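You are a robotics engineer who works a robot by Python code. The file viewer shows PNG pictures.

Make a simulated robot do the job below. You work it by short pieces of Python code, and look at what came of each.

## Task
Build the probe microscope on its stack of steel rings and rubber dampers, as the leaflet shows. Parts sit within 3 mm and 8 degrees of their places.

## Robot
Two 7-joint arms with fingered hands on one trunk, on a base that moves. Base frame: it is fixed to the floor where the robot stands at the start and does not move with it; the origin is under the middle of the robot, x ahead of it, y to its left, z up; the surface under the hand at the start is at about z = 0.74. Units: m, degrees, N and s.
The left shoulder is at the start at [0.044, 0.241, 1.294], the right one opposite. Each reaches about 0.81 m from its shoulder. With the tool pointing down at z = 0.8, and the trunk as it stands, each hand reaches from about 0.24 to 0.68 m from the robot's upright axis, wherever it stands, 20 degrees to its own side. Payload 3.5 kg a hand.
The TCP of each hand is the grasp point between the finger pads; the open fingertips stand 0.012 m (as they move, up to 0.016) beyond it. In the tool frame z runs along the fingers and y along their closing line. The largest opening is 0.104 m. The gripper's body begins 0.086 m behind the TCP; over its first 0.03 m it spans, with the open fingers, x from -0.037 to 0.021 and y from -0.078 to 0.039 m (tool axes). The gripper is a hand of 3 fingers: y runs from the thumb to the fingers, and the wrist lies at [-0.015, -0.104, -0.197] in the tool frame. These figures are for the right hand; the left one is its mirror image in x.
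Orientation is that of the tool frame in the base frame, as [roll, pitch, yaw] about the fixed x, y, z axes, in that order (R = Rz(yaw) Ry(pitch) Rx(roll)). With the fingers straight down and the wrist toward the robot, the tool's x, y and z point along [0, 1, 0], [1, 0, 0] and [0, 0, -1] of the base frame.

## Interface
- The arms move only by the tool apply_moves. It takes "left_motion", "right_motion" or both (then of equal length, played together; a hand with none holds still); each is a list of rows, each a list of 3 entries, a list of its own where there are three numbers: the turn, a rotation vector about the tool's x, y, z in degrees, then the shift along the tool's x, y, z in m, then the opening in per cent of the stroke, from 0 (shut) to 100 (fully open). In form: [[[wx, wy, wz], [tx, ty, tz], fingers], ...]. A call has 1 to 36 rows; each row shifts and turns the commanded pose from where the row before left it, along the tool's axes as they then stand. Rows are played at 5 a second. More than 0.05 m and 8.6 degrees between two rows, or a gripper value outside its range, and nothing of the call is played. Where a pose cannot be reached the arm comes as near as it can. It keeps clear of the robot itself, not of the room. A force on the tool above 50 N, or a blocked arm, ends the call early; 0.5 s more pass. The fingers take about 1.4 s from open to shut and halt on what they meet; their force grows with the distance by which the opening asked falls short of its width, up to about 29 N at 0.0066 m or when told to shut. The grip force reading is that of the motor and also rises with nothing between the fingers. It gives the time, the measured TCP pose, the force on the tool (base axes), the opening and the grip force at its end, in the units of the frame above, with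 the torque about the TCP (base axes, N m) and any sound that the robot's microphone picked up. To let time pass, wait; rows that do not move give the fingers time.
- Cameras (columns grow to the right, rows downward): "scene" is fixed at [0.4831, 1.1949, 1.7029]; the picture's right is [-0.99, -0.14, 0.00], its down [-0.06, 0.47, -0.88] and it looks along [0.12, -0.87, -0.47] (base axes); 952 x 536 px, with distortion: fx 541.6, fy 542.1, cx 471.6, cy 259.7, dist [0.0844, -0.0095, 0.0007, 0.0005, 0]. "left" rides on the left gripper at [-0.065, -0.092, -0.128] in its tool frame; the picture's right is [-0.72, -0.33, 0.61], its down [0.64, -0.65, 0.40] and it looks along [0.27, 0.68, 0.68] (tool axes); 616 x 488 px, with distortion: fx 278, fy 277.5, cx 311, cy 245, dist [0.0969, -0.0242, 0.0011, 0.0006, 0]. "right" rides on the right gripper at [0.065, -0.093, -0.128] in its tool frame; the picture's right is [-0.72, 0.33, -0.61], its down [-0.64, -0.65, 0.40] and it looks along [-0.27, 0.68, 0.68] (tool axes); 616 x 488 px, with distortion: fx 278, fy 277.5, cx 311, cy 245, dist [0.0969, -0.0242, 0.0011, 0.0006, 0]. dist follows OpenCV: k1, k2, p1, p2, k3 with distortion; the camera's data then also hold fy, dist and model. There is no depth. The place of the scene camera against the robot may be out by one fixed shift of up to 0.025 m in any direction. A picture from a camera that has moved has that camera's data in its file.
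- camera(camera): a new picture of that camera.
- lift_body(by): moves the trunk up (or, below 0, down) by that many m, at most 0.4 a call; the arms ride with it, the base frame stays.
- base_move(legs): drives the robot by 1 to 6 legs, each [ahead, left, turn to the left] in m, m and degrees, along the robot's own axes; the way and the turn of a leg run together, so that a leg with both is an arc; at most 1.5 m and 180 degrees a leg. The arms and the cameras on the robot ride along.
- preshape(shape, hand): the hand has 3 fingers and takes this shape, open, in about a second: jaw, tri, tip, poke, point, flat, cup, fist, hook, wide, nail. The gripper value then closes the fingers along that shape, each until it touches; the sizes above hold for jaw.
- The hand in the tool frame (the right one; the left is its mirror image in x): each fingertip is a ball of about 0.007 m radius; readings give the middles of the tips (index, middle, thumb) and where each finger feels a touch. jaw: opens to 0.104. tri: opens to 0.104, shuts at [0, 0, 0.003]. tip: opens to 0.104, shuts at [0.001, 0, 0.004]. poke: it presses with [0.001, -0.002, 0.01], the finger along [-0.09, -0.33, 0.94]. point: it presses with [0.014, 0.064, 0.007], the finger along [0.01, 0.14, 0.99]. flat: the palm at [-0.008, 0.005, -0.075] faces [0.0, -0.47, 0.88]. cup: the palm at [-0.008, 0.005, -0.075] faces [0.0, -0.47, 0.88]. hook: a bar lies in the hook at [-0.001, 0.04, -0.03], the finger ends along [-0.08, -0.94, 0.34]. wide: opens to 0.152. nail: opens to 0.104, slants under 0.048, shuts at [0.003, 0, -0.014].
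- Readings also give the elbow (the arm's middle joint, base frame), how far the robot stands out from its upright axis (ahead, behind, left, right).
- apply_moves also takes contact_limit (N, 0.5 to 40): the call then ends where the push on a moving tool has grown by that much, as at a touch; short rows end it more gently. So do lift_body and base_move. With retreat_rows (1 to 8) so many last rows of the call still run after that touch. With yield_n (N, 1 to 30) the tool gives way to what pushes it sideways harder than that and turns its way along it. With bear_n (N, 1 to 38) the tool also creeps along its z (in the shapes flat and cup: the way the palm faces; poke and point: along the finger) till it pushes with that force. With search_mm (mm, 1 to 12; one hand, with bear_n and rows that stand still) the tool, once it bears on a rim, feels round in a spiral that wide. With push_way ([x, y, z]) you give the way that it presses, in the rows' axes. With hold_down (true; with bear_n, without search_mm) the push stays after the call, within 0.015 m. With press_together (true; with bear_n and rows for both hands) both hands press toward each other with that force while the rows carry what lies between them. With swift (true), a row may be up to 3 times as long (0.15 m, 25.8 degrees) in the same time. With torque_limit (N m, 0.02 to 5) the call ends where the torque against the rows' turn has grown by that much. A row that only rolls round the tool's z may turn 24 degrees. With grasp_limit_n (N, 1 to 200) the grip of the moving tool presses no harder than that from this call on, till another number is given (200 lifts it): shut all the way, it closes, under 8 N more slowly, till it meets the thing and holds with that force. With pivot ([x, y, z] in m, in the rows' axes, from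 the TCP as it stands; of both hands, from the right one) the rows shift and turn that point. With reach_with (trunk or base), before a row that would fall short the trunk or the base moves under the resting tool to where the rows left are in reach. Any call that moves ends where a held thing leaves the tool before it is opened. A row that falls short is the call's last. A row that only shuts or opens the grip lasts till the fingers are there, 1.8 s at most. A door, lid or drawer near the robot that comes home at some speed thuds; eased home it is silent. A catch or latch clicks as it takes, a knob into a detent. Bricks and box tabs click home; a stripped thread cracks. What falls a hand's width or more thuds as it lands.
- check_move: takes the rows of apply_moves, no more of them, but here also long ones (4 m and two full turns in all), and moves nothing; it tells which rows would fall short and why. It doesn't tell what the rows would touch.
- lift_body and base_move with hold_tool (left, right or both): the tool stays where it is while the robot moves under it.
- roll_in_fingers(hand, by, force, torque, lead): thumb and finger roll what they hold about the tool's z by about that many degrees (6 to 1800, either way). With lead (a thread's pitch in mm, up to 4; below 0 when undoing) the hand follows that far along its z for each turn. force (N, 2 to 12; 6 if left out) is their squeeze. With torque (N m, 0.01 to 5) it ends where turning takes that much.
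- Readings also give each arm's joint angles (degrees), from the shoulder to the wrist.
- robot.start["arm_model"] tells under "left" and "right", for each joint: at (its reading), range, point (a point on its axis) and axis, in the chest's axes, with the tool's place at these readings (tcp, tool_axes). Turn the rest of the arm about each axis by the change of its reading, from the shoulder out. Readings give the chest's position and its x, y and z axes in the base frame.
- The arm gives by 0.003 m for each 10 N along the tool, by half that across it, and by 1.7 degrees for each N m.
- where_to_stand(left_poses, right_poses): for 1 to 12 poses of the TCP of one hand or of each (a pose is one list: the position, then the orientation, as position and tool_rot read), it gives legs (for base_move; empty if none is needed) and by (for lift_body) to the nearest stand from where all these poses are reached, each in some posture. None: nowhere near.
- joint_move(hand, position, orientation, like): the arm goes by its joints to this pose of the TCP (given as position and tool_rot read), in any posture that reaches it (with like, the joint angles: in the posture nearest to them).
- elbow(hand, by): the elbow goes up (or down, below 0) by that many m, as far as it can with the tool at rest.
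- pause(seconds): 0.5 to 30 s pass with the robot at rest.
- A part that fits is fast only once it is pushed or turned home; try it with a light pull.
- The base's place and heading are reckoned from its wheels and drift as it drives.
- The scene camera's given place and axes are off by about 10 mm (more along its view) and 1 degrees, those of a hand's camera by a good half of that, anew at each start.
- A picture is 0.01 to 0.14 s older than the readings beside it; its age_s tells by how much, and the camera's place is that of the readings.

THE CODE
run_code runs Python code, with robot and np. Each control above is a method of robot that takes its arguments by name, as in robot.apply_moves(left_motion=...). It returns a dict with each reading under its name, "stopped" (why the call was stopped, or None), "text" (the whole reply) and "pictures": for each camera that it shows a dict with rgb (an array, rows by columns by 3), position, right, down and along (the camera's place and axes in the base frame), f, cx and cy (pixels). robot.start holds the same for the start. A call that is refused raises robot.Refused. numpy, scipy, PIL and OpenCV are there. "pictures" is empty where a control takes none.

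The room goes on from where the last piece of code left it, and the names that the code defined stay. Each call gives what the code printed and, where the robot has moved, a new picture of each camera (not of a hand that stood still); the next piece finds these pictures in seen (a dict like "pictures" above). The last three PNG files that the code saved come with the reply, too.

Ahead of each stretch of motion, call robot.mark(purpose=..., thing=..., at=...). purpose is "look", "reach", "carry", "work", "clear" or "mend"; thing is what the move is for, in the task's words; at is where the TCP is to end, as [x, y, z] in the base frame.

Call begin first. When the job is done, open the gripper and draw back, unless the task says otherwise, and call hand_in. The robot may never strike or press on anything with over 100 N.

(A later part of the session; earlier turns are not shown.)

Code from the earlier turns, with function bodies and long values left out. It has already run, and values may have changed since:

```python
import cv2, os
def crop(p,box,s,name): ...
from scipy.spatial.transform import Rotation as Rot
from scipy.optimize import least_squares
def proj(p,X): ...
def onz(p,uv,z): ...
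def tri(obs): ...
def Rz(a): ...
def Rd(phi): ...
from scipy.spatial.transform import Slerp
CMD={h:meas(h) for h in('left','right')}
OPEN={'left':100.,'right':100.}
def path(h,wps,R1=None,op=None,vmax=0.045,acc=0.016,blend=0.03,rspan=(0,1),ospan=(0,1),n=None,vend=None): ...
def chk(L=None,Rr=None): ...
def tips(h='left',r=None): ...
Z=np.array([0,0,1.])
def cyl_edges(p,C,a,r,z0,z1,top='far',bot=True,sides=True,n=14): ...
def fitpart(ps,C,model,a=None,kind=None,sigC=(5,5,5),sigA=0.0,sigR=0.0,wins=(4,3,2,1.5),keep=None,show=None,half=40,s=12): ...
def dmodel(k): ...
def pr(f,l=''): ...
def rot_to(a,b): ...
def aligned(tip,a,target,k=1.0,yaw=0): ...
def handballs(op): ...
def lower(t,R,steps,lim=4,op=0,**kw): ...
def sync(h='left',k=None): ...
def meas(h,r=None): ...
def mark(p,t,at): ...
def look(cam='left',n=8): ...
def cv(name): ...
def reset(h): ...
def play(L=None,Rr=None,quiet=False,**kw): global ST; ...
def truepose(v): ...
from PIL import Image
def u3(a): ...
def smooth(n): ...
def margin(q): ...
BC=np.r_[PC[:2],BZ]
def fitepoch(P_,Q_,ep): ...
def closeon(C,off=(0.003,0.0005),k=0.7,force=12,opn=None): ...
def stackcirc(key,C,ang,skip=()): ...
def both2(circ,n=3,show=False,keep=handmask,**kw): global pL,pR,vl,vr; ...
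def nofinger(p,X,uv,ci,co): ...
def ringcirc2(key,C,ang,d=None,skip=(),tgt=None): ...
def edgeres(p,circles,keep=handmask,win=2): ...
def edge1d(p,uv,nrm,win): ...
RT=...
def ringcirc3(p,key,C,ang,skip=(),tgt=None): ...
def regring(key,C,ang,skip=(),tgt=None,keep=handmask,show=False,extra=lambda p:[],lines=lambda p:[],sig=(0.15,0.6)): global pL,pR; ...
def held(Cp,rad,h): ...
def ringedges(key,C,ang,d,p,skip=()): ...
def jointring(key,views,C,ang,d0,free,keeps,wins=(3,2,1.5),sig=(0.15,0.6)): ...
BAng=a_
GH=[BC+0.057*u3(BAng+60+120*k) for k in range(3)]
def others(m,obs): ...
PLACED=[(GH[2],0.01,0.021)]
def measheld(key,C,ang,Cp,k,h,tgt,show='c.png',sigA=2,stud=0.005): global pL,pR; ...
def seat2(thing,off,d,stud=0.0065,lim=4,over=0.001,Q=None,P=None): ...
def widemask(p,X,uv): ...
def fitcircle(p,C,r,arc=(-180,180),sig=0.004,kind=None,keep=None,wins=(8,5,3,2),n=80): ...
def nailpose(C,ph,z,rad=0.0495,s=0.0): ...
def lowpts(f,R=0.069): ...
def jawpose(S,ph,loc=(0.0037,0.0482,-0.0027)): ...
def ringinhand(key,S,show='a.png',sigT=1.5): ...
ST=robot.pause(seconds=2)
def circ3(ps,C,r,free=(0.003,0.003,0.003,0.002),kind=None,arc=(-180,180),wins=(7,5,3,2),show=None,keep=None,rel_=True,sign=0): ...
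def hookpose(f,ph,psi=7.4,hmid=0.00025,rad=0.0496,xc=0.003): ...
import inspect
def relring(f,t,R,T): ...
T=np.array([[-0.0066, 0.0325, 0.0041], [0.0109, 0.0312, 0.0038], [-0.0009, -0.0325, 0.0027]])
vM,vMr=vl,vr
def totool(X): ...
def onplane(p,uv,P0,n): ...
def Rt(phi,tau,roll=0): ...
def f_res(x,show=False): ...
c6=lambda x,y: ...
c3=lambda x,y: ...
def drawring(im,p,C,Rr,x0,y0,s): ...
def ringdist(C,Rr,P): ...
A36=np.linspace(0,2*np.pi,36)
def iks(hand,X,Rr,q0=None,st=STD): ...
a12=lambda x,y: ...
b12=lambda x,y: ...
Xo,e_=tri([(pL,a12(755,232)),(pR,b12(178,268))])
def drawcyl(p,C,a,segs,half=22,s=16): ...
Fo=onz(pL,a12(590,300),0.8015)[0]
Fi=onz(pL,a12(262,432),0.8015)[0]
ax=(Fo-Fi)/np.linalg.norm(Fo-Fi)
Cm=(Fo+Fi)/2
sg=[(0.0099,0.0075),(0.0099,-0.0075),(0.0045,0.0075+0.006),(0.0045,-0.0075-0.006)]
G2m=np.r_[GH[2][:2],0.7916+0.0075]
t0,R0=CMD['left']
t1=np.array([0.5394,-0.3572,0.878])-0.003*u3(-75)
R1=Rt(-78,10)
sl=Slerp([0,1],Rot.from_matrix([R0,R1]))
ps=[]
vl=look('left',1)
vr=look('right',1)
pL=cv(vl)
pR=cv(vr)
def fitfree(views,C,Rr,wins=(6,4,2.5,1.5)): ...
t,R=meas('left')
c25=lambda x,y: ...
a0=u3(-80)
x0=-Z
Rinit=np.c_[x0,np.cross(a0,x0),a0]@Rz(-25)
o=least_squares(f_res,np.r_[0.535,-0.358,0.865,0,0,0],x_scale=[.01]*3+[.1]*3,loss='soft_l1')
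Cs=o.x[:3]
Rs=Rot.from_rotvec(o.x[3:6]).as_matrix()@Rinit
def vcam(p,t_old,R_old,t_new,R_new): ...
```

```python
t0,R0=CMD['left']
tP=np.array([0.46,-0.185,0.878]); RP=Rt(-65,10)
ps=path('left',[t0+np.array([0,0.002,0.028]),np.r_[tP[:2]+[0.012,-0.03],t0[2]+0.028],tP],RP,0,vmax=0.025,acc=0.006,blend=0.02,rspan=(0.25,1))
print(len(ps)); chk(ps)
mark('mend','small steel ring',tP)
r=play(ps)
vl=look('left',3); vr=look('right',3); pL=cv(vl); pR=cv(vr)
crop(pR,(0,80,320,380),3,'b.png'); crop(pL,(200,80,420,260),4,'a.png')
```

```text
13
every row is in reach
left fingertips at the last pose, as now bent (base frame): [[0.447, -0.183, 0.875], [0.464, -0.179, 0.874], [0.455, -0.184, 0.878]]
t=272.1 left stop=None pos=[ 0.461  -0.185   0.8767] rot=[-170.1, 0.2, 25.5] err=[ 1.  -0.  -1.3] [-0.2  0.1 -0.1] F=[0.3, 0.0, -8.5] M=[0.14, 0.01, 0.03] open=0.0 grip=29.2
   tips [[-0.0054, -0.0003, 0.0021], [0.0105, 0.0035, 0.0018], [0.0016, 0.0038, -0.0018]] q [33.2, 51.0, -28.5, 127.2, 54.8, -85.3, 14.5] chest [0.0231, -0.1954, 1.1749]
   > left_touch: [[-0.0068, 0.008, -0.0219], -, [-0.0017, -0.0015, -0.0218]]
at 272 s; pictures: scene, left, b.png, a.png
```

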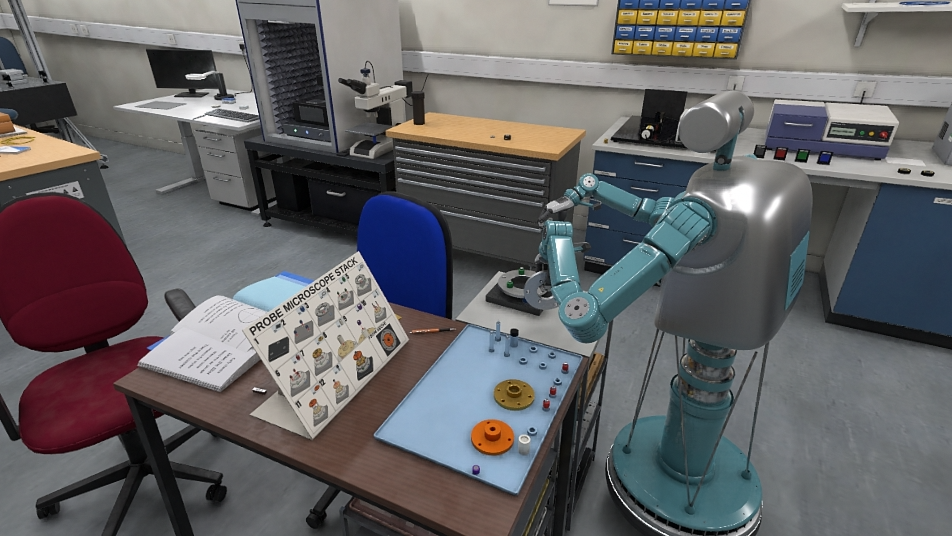

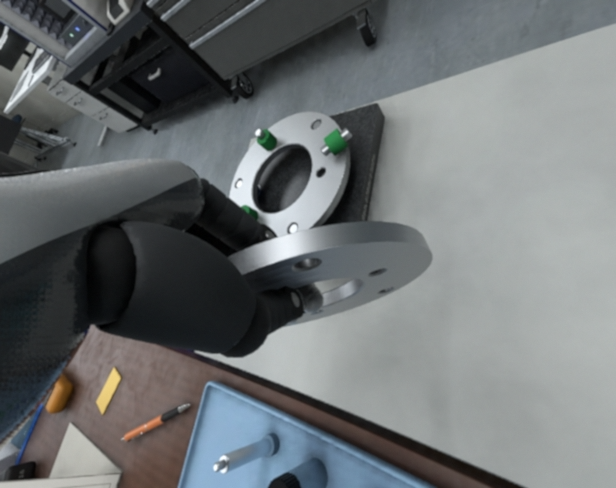

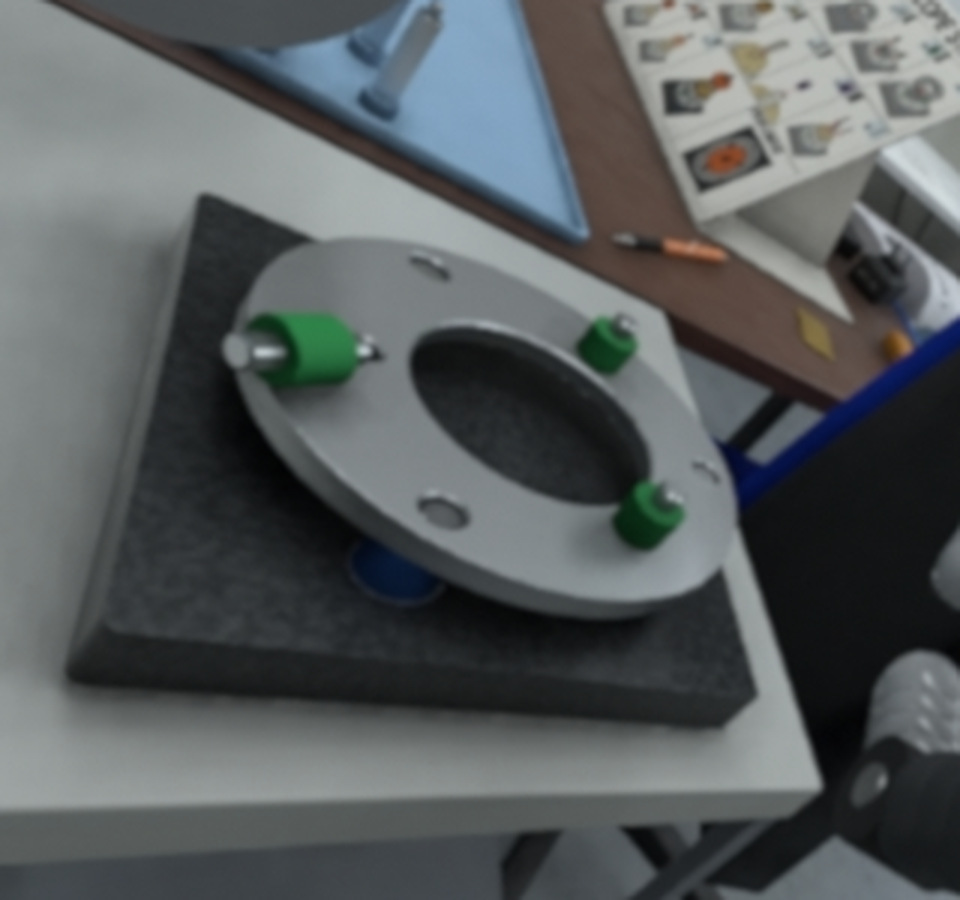

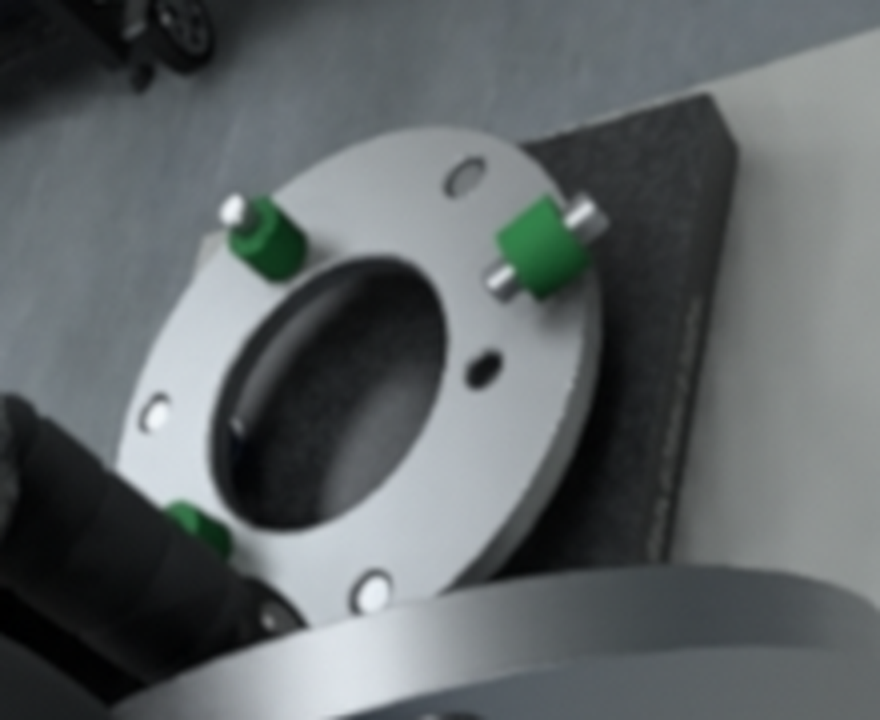

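```python
import dis,io
def showcalls(f):
    s=io.StringIO(); dis.dis(f,file=s); 
    L=[l.split(None,1)[1] if False else l for l in s.getvalue().splitlines()]
    out=[]
    for i in dis.get_instructions(f):
        if i.opname.startswith(('LOAD','STORE','CALL','BUILD','BINARY','KW','RETURN','COMPARE')): out.append((i.argrepr if i.argrepr else i.opname+str(i.arg or '')).replace('NULL + ','') if not i.opname.startswith('STORE') else '=>'+i.argrepr)
    print(f.__name__,' '.join(out)); print()
for f in (measheld,others,held,nofinger,dmodel,seat2,aligned,lower,closeon,play,sync): showcalls(f)
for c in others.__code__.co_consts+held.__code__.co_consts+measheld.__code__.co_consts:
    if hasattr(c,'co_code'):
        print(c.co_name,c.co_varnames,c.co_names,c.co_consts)
print(PLACED)
```

```text
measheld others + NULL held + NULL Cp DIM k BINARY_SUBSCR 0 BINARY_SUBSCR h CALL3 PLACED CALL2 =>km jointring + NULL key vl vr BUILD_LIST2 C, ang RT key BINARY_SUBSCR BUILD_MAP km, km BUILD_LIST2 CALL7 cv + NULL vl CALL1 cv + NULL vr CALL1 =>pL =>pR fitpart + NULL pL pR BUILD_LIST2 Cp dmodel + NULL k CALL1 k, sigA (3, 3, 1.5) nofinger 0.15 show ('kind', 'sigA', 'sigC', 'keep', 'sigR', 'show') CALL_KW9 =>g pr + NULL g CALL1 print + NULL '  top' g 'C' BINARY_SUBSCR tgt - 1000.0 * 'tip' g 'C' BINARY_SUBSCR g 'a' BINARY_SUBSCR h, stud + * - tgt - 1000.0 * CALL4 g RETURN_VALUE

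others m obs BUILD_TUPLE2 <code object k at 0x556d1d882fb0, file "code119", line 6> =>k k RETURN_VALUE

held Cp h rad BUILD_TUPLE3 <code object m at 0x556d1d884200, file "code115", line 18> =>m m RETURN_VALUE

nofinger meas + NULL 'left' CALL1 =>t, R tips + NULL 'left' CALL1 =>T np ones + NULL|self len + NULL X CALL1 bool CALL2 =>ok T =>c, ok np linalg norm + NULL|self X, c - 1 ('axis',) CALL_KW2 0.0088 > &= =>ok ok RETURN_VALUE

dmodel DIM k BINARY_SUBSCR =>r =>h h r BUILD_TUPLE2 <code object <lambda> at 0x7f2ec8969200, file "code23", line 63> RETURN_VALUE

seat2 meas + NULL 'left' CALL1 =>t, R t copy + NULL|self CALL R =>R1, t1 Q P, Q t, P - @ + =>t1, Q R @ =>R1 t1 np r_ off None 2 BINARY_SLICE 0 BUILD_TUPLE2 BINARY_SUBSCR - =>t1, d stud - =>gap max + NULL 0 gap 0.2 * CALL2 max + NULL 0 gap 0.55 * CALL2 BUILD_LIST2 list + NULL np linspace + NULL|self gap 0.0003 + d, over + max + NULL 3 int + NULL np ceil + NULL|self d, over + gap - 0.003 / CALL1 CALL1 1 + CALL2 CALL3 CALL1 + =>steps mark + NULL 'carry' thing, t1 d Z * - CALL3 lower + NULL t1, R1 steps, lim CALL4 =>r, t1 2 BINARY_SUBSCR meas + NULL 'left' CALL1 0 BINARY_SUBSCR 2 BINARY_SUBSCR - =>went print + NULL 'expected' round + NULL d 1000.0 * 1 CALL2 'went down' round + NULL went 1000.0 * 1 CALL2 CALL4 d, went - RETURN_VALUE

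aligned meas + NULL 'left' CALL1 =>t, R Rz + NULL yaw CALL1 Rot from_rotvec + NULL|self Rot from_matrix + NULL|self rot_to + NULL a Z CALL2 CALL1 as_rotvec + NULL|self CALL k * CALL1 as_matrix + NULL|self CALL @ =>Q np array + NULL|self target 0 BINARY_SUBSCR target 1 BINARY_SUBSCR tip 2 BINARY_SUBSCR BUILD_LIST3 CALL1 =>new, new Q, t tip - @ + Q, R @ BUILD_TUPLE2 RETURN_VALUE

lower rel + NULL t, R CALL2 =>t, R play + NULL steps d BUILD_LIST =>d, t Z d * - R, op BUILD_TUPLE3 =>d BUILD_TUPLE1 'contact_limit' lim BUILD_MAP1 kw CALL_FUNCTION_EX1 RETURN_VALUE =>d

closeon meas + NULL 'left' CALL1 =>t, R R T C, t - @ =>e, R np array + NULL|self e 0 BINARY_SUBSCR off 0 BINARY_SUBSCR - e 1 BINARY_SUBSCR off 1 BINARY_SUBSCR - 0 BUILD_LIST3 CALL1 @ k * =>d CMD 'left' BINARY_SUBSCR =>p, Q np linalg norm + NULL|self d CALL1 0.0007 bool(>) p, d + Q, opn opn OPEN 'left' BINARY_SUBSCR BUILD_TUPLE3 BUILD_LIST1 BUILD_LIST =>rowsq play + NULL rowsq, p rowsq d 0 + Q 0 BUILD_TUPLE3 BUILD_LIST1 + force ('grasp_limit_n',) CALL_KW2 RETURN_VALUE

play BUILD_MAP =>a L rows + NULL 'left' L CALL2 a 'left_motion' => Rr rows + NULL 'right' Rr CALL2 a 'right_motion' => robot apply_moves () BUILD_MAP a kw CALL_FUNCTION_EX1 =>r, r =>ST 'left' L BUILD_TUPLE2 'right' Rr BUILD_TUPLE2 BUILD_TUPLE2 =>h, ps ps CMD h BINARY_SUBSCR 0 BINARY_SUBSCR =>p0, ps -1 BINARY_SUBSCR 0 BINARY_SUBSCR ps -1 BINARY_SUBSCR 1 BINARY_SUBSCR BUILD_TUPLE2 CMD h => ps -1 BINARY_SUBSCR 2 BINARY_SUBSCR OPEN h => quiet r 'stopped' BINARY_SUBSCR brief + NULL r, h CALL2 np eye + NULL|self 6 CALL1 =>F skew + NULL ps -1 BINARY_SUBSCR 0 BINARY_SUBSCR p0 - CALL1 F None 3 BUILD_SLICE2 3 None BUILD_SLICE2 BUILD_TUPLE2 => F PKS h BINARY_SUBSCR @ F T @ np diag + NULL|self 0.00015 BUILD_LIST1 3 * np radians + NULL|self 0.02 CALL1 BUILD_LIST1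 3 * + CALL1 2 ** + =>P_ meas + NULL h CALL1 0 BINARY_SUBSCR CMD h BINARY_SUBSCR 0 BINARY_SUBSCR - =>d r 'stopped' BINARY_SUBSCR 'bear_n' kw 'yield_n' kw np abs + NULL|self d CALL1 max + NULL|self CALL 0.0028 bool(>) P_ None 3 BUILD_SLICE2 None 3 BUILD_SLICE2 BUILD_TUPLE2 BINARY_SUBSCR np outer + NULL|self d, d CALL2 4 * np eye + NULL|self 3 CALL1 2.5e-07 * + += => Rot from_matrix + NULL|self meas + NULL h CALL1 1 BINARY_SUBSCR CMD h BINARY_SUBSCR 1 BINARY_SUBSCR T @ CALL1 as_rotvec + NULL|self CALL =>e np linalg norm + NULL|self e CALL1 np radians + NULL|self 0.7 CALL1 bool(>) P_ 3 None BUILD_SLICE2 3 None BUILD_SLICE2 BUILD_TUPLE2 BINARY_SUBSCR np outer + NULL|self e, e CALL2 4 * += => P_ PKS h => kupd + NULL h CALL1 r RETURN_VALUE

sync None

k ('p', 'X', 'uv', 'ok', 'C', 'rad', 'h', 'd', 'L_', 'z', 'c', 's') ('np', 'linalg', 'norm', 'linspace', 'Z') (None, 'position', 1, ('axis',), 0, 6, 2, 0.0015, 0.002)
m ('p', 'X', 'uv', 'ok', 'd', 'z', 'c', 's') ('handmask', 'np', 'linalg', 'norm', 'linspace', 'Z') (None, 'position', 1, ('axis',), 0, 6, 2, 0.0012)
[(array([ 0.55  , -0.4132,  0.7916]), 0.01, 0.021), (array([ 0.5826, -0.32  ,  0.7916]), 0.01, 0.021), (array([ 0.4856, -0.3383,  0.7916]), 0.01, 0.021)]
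at 272 s; pictures: none, as the robot has not moved
```

```python
def sphmask(balls,extra=None):
    B=np.array(balls,float).reshape(-1,4)
    def m(p,X,uv):
        o=np.array(p['position']); d=X-o; L=np.linalg.norm(d,axis=1); d=d/L[:,None]
        ok=np.ones(len(X),bool)
        for b in B:
            s=np.clip(d@(b[:3]-o),0,L); ok&=np.linalg.norm(o+d*s[:,None]-b[:3],axis=1)>b[3]
        if extra is not None: ok&=extra(p,X,uv)
        return ok
    return m
def cylballs(C,a,r,h0,h1,n=4): return [np.r_[C+a*h,r] for h in np.linspace(h0,h1,n)]
GB=cylballs(np.r_[GH[0][:2],0.7916],Z,0.0125,0.002,0.018)+cylballs(np.r_[GH[2][:2],0.7916],Z,0.0125,0.002,0.018)
LB=cylballs(Cm,ax,0.0125,-0.009,0.009)
def leftpark(p,X,uv):
    line=np.where(uv[:,0]<275,180+(uv[:,0]-205)*0.68,219)
    return uv[:,1]<line-3
jr=jointring('B',[vl,vr],BC,BAng,RT['B'],{},[sphmask(GB+LB,leftpark),sphmask(GB+LB)])
pL=cv(vl); pR=cv(vr)
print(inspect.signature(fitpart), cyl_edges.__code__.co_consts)
def lymodel(p,C,a): return cyl_edges(p,C,a,0.0099,-0.015,0,top='far',bot=True)
showcalls(cyl_edges)
sg=[(0.0099,0.0075),(0.0099,-0.0075),(0.0047,0.0075+0.008),(0.0047,-0.0075-0.008)]
g=fitpart([pL,pR],Cm+ax*0.0072,dmodel('g'),a=ax,kind='g',sigC=(3,3,2),sigA=5,sigR=0.15,show='b.png'); pr(g); print(g)
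Image.fromarray(np.hstack([drawcyl(pL,g['C']-g['a']*0.0072,g['a'],sg,26,12),drawcyl(pR,g['C']-g['a']*0.0072,g['a'],sg,26,12)])).save('a.png')
```

```text
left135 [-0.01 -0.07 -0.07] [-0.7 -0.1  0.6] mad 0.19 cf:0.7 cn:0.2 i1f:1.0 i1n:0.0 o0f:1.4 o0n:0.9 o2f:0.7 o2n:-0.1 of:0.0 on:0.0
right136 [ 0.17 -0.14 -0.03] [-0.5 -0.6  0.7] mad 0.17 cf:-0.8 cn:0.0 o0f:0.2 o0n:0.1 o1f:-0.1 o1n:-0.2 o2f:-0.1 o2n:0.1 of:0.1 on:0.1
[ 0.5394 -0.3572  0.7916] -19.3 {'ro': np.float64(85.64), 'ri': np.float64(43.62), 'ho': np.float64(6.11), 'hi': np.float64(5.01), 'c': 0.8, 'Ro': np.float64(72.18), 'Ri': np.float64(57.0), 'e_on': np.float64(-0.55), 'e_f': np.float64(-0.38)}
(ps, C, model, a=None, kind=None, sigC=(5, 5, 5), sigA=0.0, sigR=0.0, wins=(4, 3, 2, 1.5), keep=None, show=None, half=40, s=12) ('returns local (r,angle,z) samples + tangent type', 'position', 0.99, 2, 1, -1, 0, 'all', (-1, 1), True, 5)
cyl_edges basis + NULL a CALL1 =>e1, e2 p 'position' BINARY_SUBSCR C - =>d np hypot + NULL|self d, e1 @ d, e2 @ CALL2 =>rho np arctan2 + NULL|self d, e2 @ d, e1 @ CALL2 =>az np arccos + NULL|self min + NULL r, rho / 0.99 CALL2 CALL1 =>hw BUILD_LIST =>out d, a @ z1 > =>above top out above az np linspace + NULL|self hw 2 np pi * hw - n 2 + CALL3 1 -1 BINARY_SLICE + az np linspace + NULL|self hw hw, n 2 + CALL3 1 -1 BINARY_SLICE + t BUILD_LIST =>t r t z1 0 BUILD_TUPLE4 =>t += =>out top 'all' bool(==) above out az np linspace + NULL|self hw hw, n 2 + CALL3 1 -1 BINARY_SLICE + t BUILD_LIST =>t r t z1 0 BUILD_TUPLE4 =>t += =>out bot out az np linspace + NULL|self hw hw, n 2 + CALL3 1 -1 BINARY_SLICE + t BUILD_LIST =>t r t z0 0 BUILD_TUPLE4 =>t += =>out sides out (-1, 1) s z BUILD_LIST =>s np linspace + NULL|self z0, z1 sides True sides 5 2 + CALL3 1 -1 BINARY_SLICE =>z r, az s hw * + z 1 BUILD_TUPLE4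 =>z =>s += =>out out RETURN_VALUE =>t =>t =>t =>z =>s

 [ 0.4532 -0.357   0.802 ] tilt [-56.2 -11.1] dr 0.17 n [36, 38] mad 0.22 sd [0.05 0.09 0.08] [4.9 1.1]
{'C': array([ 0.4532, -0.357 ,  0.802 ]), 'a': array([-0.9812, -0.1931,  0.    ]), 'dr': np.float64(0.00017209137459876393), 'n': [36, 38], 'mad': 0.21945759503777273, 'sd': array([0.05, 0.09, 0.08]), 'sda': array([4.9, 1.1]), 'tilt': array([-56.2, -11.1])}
at 272 s; pictures: b.png, a.png
```

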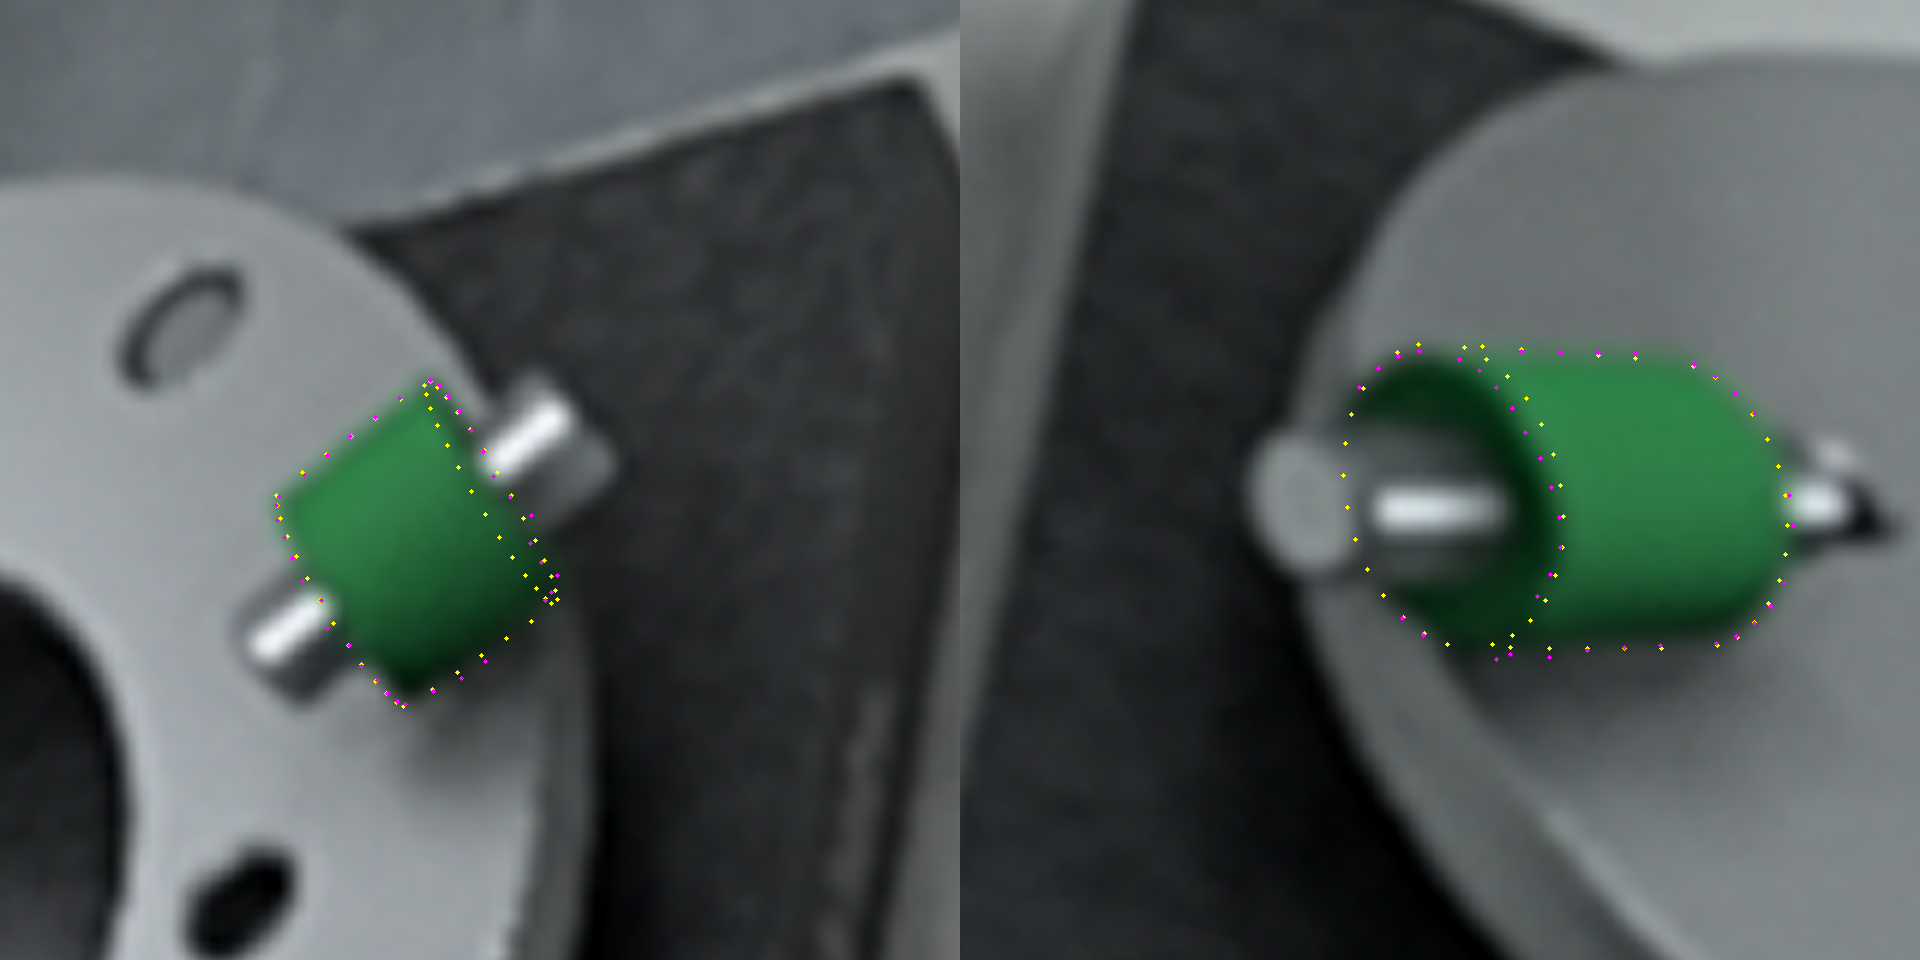

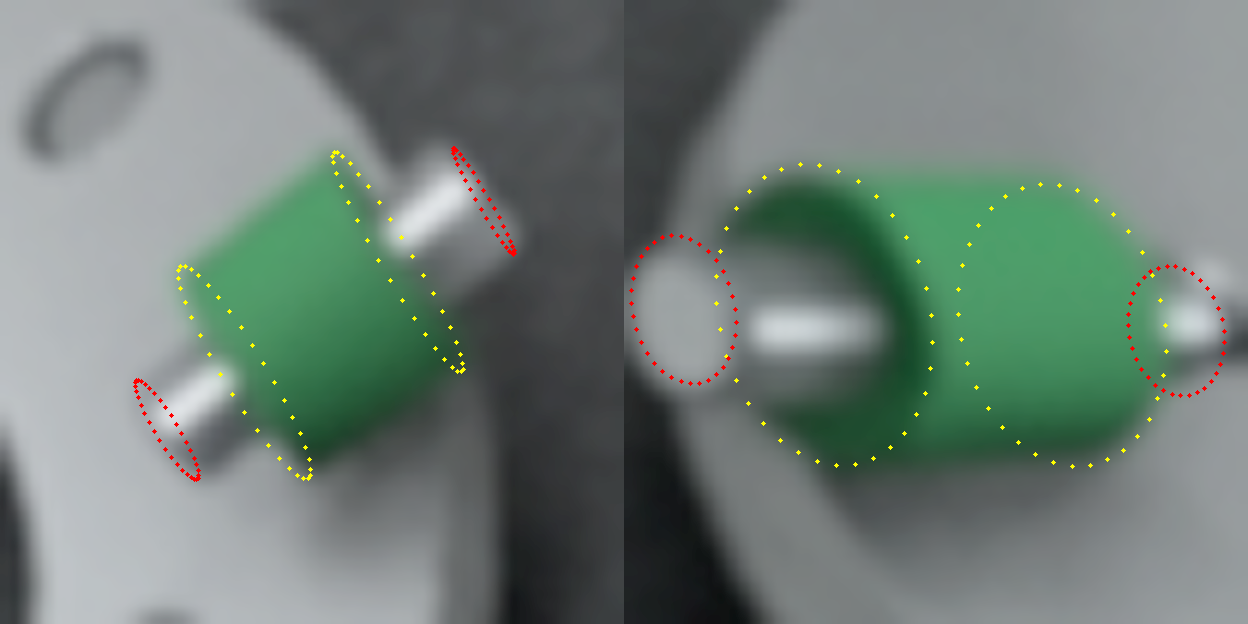

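```python
aG=g['a'].copy(); CG=g['C'].copy()
Pp=CG-aG*0.0047; Pp[2]=0.8026
def Rb(ph,b): return Rot.from_rotvec(np.radians(b)*u3(ph)).as_matrix()@Rd(ph)
Rpick=Rb(101,-45)
print(Rpick.round(3), Rpick.T@aG)
qR=np.array(ST['right_joint angles'])
q1=iks('right',Pp,Rpick,qR); print(q1)
for ph in (-40,-20,0,20,40):
    print(ph,iks('right',np.r_[GH[1][:2],0.803],Rb(ph,45),q1[0]), (Rb(ph,45).T@Z).round(2))
mark('mend','green damper',Pp)
r=robot.preshape(shape='tip',hand='right'); ST=r; OPEN['right']=100
print(r['right_fingertips'],r['right_opening'])
reset('right'); print(CMD['right'])
```

```text
[[-0.694 -0.191  0.694]
 [-0.135  0.982  0.135]
 [-0.707  0.    -0.707]] [ 0.7071 -0.0024 -0.7071]
(array([  43.4297,    6.9992,  -44.5808,   77.5902,   71.6349,  -61.94  , -114.0743]), np.float64(0.0002971881058742439), np.float64(29.99920118184668))
-40 (array([ 17.5381, -17.6619, -23.5485,  88.0779,  -1.4254, -48.5096,  45.6134]), np.float64(0.0012185977137839999), np.float64(5.338123048033154)) [ 0.71  0.   -0.71]
-20 (array([ 25.8316, -16.072 , -16.1075,  80.249 ,  24.8236, -56.6562,  15.9963]), np.float64(0.0014846442151992066), np.float64(6.9280121148288245)) [ 0.71  0.   -0.71]
0 (array([ 39.9085, -10.268 , -19.715 ,  62.9325,  48.4019, -62.8783,  -2.3159]), np.float64(0.0005398273552878325), np.float64(12.731955444034023)) [ 0.71 -0.   -0.71]
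20 (array([ 63.7759, -11.7066, -34.224 ,  22.2341,  80.241 , -65.6721, -31.5447]), np.float64(0.0007420941299481965), np.float64(11.293423902959923)) [ 0.71 -0.   -0.71]
40 (array([ 69.9374, -16.5553, -23.6277,  11.3315,  69.2385, -74.6313, -46.4914]), np.float64(36.98679072328008), np.float64(6.444684664577821)) [ 0.71  0.   -0.71]
[[-0.0003, 0.0577, 0.0021], [-0.0086, -0.0029, -0.0466], [0.0021, -0.0576, 0.0022]] 0.0981
(array([ 0.4766, -0.5281,  0.8996]), array([[-0.5889,  0.7397,  0.3256],
       [ 0.8082,  0.5373,  0.2412],
       [ 0.0035,  0.4051, -0.9142]]))
at 273 s; pictures: scene, right
```

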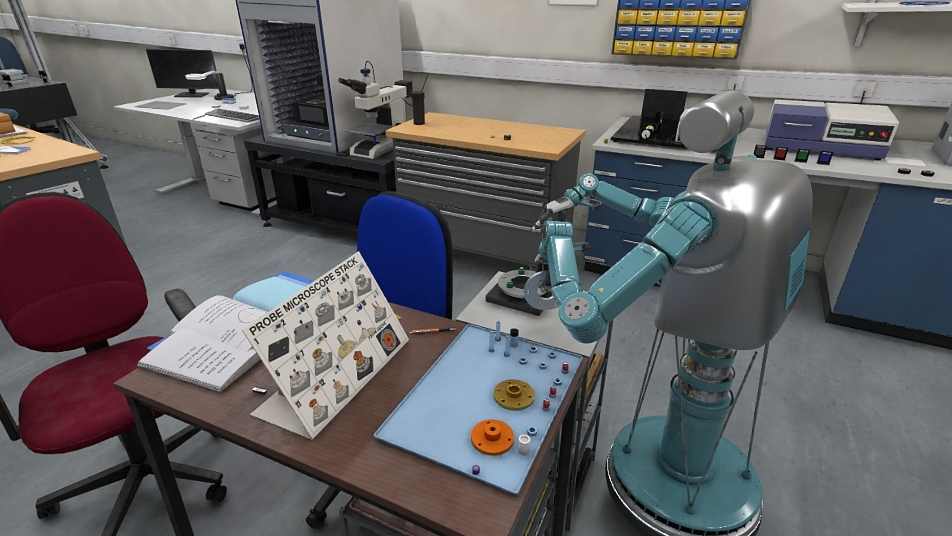

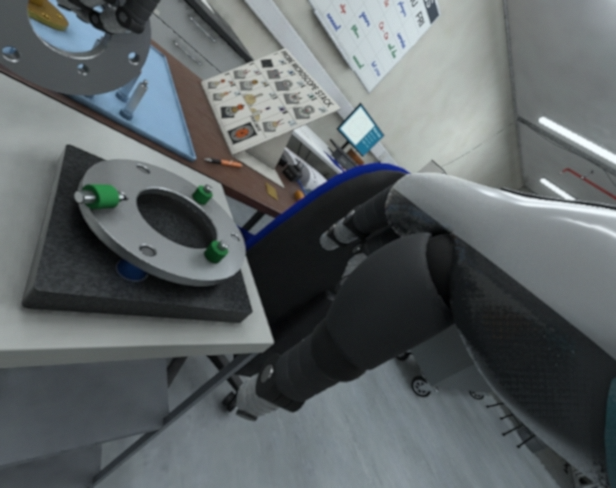

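```python
def clearR(ps,obs):
    best={}
    for p,Q,o in ps:
        B=handballs(o).copy(); B[:,0]*=-1
        B=np.r_[B[:15],B[30:],[[-0.011,0.03,-0.035,0.011],[-0.009,-0.003,-0.047,0.009]]]
        X=p+B[:,:3]@Q.T
        for n,(x,y,rr,z) in obs.items():
            dh=np.maximum(np.hypot(X[:,0]-x,X[:,1]-y)-rr,0); dz=np.maximum(X[:,2]-z,0)
            best[n]=min(best.get(n,9),round(float((np.hypot(dh,dz)-B[:,3]).min())*1000,1))
    return best
OBR={'ST':(BC[0],BC[1],0.0856,0.7916),'G0':(*GH[0][:2],0.0105,0.815),'G2':(*GH[2][:2],0.0105,0.815),'G1':(*Cm[:2],0.012,0.812),'plate':(BC[0],BC[1],0.135,0.7646),'cart':(0.45,-0.3,0.5,0.745),'L':(0.46,-0.2,0.07,1.0)}
tpk=Pp-Rpick@np.array([0.001,0,0.003])
tpre=tpk-Rpick[:,2]*0.022
ps=path('right',[tpk-Rpick[:,2]*0.075+np.array([0,-0.005,0.005]),tpre],Rpick,40,vmax=0.04,acc=0.014,blend=0.04,rspan=(0,0.85),ospan=(0,0.7))
print(len(ps),clearR(ps,OBR)); print(clearR([(tpk,Rpick,40),(tpk,Rpick,18)],OBR))
c=chk(Rr=ps)
if 'every row is in reach' in c['text']:
    mark('mend','green damper',tpre)
    r=play(Rr=ps)
    vl=look('left',2); vr=look('right',2)
```

```text
14 {'ST': 9, 'G0': 9, 'G2': 9, 'G1': 9, 'plate': 9, 'cart': 9, 'L': 9}
{'ST': 0.8, 'G0': 9, 'G2': 9, 'G1': -2.8, 'plate': 9, 'cart': 9, 'L': 9}
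every row is in reach
right fingertips at the last pose, as now bent (base frame): [[0.424, -0.297, 0.819], [0.409, -0.363, 0.86], [0.446, -0.41, 0.818]]
t=276.1 right stop=None pos=[ 0.4407 -0.3588  0.8213] rot=[-180.0, 45.1, -168.3] err=[-0.4  0.5  0.3] [ 0.  -0.1  0.1] F=[-0.3, -0.1, 0.2] M=[0.0, 0.0, -0.03] open=0.0411 grip=0.0
   tips [[0.0001, 0.0272, 0.0039], [-0.0083, -0.004, -0.0474], [-0.0003, -0.0295, 0.0036]] q [41.9, 10.1, -44.4, 85.9, 70.5, -63.8, -109.0] chest [0.0231, -0.1954, 1.1749]
at 276 s; pictures: scene, right
```

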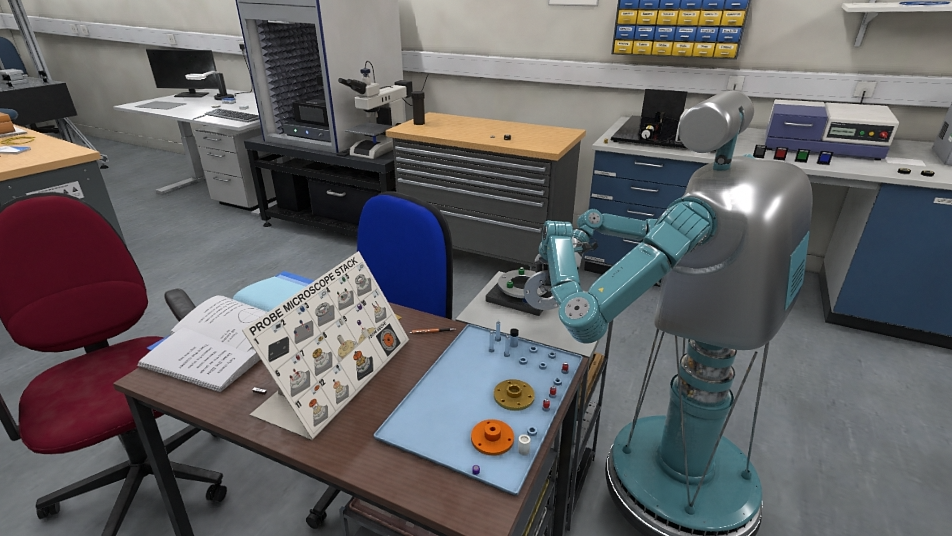

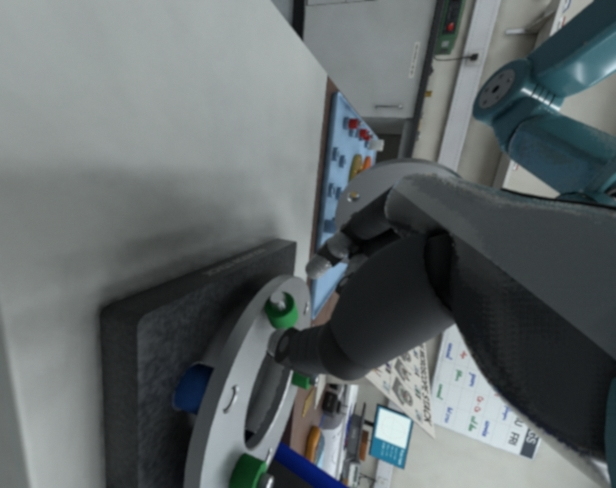

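```python
def handR(op,t,R,grow=0.003):
    B=handballs(op).copy(); B[:,0]*=-1; B[:15,0]=0.0
    B=np.r_[B[:15],B[30:46],[[-0.011,0.03,-0.035,0.013],[-0.009,-0.003,-0.047,0.011],[0,-0.03,-0.06,0.024],[0,-0.03,-0.085,0.028],[0,0.02,-0.07,0.022]]]
    return [np.r_[t+R@b[:3],b[3]+grow] for b in B]
tr,Rr_=meas('right')
HB=handR(40,tr,Rr_)
jr=jointring('B',[vl,vr],BC,BAng,RT['B'],{},[sphmask(GB+LB+HB,leftpark),sphmask(GB+LB+HB)])
pL=cv(vl); pR=cv(vr)
print(truepose(vr), tr)
g=fitpart([pL,pR],CG,dmodel('g'),a=aG,kind='g',sigC=(3,3,2),sigA=2,sigR=0.15,keep=sphmask(HB)); pr(g)
T=tips('right'); print(T)
def drawballs(p,C,half,s,balls,pts=()):
    c=np.ravel(proj(p,C)); x0,y0=max(int(c[0]-half),0),max(int(c[1]-half),0)
    im=cv2.resize(np.ascontiguousarray(p['rgb'][y0:y0+2*half,x0:x0+2*half]).astype(np.uint8),None,fx=s,fy=s,interpolation=cv2.INTER_CUBIC)
    im=np.clip(255*(im/255.)**0.65,0,255).astype(np.uint8)
    for b in balls:
        d=b[:3]-np.array(p['position']); Q=rot_to(Z,d/np.linalg.norm(d))
        for q in proj(p,b[:3]+np.c_[b[3]*np.cos(A36),b[3]*np.sin(A36),0*A36]@Q.T): cv2.circle(im,(int((q[0]-x0+.5)*s),int((q[1]-y0+.5)*s)),1,(255,255,0),-1)
    for X in pts:
        q=np.ravel(proj(p,X)); cv2.circle(im,(int((q[0]-x0+.5)*s),int((q[1]-y0+.5)*s)),3,(255,0,0),-1)
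    return im
Tb=[np.r_[T[0],0.007],np.r_[T[2],0.007]]
Image.fromarray(np.hstack([drawballs(pL,tr,60,6,Tb,[Pp]),drawballs(pR,tr,60,6,Tb,[Pp])])).save('a.png')
```

```text
left137 [ 0.03 -0.04 -0.07] [-0.3  0.4  0.6] mad 0.23 cf:0.9 cn:0.1 i1f:0.8 i1n:-0.1 o0f:1.3 o0n:0.9 o2f:0.7 o2n:0.3 of:-0.0 on:0.0
right138 [-0.02 -0.19  0.01] [-0.  -0.4 -0. ] mad 0.29 cf:-2.6 cn:-0.1 o0f:-0.9 o0n:0.7 o1n:0.4 o2f:-0.4 o2n:0.3 of:0.2 on:-0.4
[ 0.5394 -0.3572  0.7916] -19.3 {'ro': np.float64(85.64), 'ri': np.float64(43.62), 'ho': np.float64(6.11), 'hi': np.float64(5.01), 'c': 0.8, 'Ro': np.float64(72.18), 'Ri': np.float64(57.0), 'e_on': np.float64(-0.55), 'e_f': np.float64(-0.38)}
(array([ 0.4403, -0.3584,  0.8217]), array([[-0.6914, -0.193 ,  0.6962],
       [-0.1344,  0.9812,  0.1386],
       [-0.7099,  0.0022, -0.7043]])) [ 0.4407 -0.3588  0.8213]
Traceback (most recent call last):
  File "code167", line 11, in <module>
    g=fitpart([pL,pR],CG,dmodel('g'),a=aG,kind='g',sigC=(3,3,2),sigA=2,sigR=0.15,keep=sphmask(HB)); pr(g)
  File "code23", line 46, in fitpart
    if keep: ok&=keep(p,X,uv,ci,co)
                 ~~~~^^^^^^^^^^^^^^
TypeError: sphmask.<locals>.m() takes 3 positional arguments but 5 were given
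at 276 s; pictures: none, as the robot has not moved
```

```python
k5=lambda m:(lambda p,X,uv,ci,co:m(p,X,uv))
g=fitpart([pL,pR],CG,dmodel('g'),a=aG,kind='g',sigC=(3,3,2),sigA=2,sigR=0.15,keep=k5(sphmask(HB))); pr(g)
T=tips('right'); print(T)
def drawballs(p,C,half,s,balls,pts=()):
    c=np.ravel(proj(p,C)); x0,y0=max(int(c[0]-half),0),max(int(c[1]-half),0)
    im=cv2.resize(np.ascontiguousarray(p['rgb'][y0:y0+2*half,x0:x0+2*half]).astype(np.uint8),None,fx=s,fy=s,interpolation=cv2.INTER_CUBIC)
    im=np.clip(255*(im/255.)**0.65,0,255).astype(np.uint8)
    for b in balls:
        d=b[:3]-np.array(p['position']); Q=rot_to(Z,d/np.linalg.norm(d))
        for q in proj(p,b[:3]+np.c_[b[3]*np.cos(A36),b[3]*np.sin(A36),0*A36]@Q.T): cv2.circle(im,(int((q[0]-x0+.5)*s),int((q[1]-y0+.5)*s)),1,(255,255,0),-1)
    for X in pts:
        q=np.ravel(proj(p,X)); cv2.circle(im,(int((q[0]-x0+.5)*s),int((q[1]-y0+.5)*s)),3,(255,0,0),-1)
    return im
Tb=[np.r_[T[0],0.007],np.r_[T[2],0.007]]
Image.fromarray(np.hstack([drawballs(pL,tr,60,7,Tb,[Pp]),drawballs(pR,tr,60,7,Tb,[Pp])])).save('a.png')
```

```text
[ 0.4528 -0.3566  0.8015] tilt [-56.3 -10.8] dr -0.04 n [25, 34] mad 0.24 sd [0.07 0.08 0.07] [2.  0.6]
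[[ 0.4381 -0.3316  0.8185]
 [ 0.4143 -0.368   0.8606]
 [ 0.4491 -0.3872  0.819 ]]
at 276 s; pictures: a.png
```

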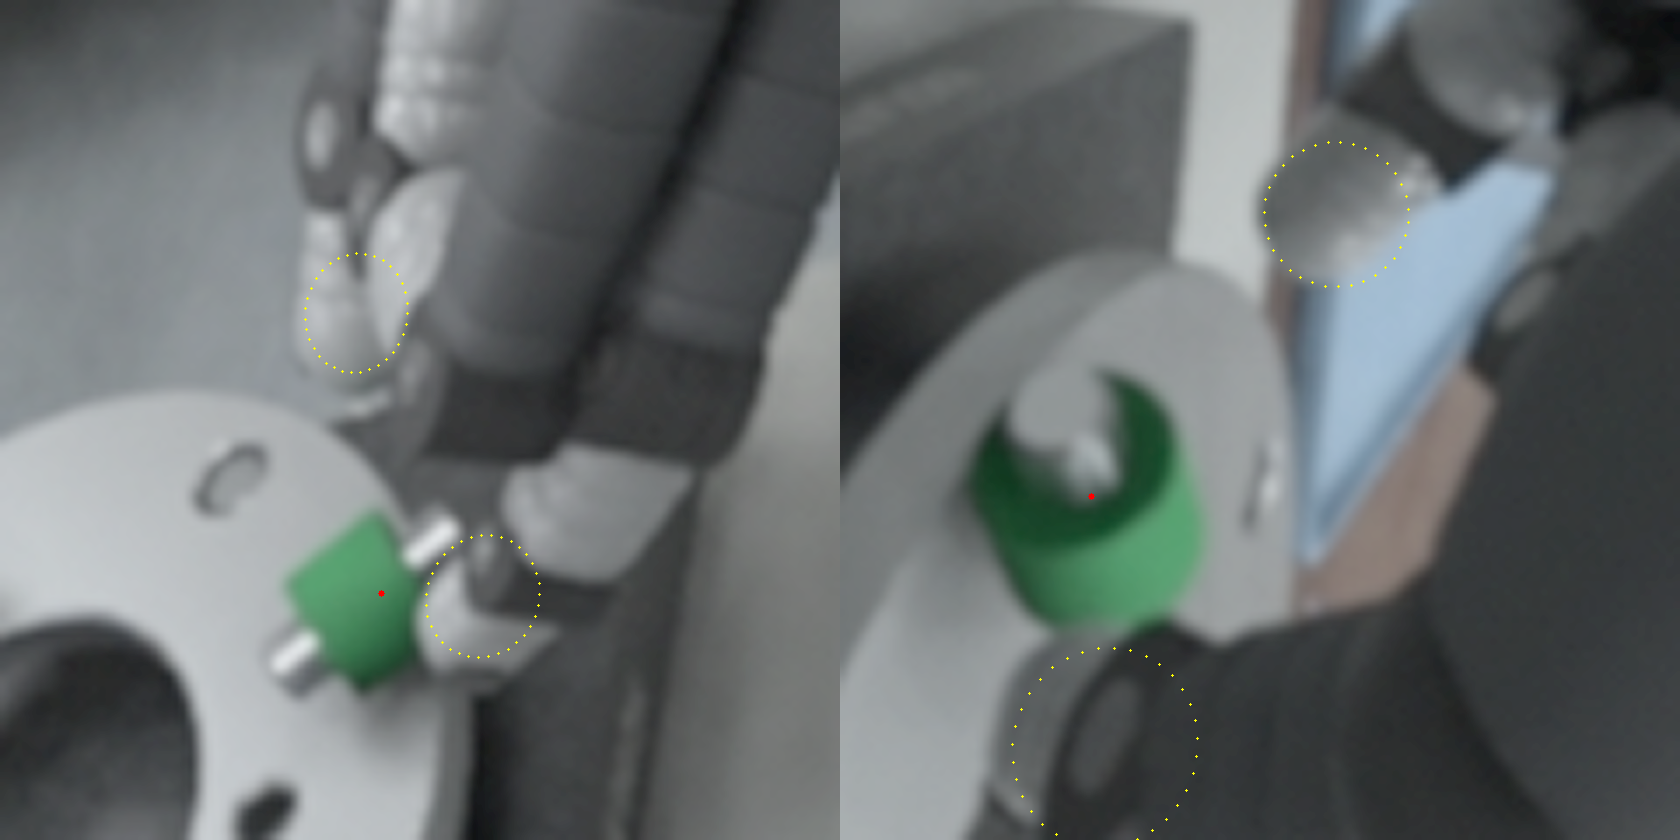

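```python
def relh(h,t1,R1,base=None):
    t,R=base if base is not None else meas(h); p,Q=CMD[h]
    return p+(t1-t), R1@R.T@Q
CG=g['C']; aG=g['a']
Pp=CG-aG*0.0050; Pp[2]=0.8028
tt,Rtt=truepose(vr)
tpk=Pp-Rtt@np.array([0.0003,-0.0008,0.004])
t1,R1=relh('right',tpk,Rtt,(tt,Rtt))
p0,Q0=CMD['right']
ps=[(p0+(t1-p0)*s,R1,o) for s,o in [(0.3,38),(0.7,35),(1,32)]]
mark('mend','green damper',tpk)
r=play(Rr=ps,contact_limit=4)
if not r['stopped']:
    r=play(Rr=[(t1,R1,0)],grasp_limit_n=9)
vl=look('left',2); vr=look('right',2); pL=cv(vl); pR=cv(vr)
tr,Rr_=meas('right'); T=tips('right')
Tb=[np.r_[T[0],0.007],np.r_[T[2],0.007]]
Image.fromarray(np.hstack([drawballs(pL,tr,50,8,Tb,[Pp]),drawballs(pR,tr,50,8,Tb,[Pp])])).save('a.png')
```

```text
t=277.4 right stop=None pos=[ 0.455  -0.3548  0.8043] rot=[-179.9, 44.9, -168.5] err=[-0.5  1.3 -1. ] [-0.1  0.1 -0.2] F=[0.8, -0.1, 0.0] M=[0.04, -0.02, -0.02] open=0.0297 grip=0.1
   tips [[0.0008, 0.0209, 0.0044], [-0.0083, -0.004, -0.0474], [0.0003, -0.0218, 0.0034]] q [42.9, 7.5, -44.8, 79.4, 71.2, -62.1, -113.0] chest [0.023, -0.1954, 1.1749]
t=278.1 right stop=None pos=[ 0.4541 -0.3567  0.8046] rot=[-179.9, 44.9, -168.5] err=[-1.4 -0.7 -0.7] [-0.1  0.1 -0.2] F=[-0.1, 0.6, 0.2] M=[0.02, 0.01, -0.01] open=0.0163 grip=0.1
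   tips [[-0.0005, 0.0159, 0.0054], [-0.0083, -0.004, -0.0474], [0.0002, -0.0172, 0.0028]] q [42.9, 7.7, -44.7, 79.7, 71.2, -62.2, -112.9] chest [0.023, -0.1954, 1.1749]
   > right_touch: [[-0.0005, 0.0088, 0.005], -, [0.0008, -0.0103, 0.0032]]
at 278 s; pictures: scene, right, a.png
```

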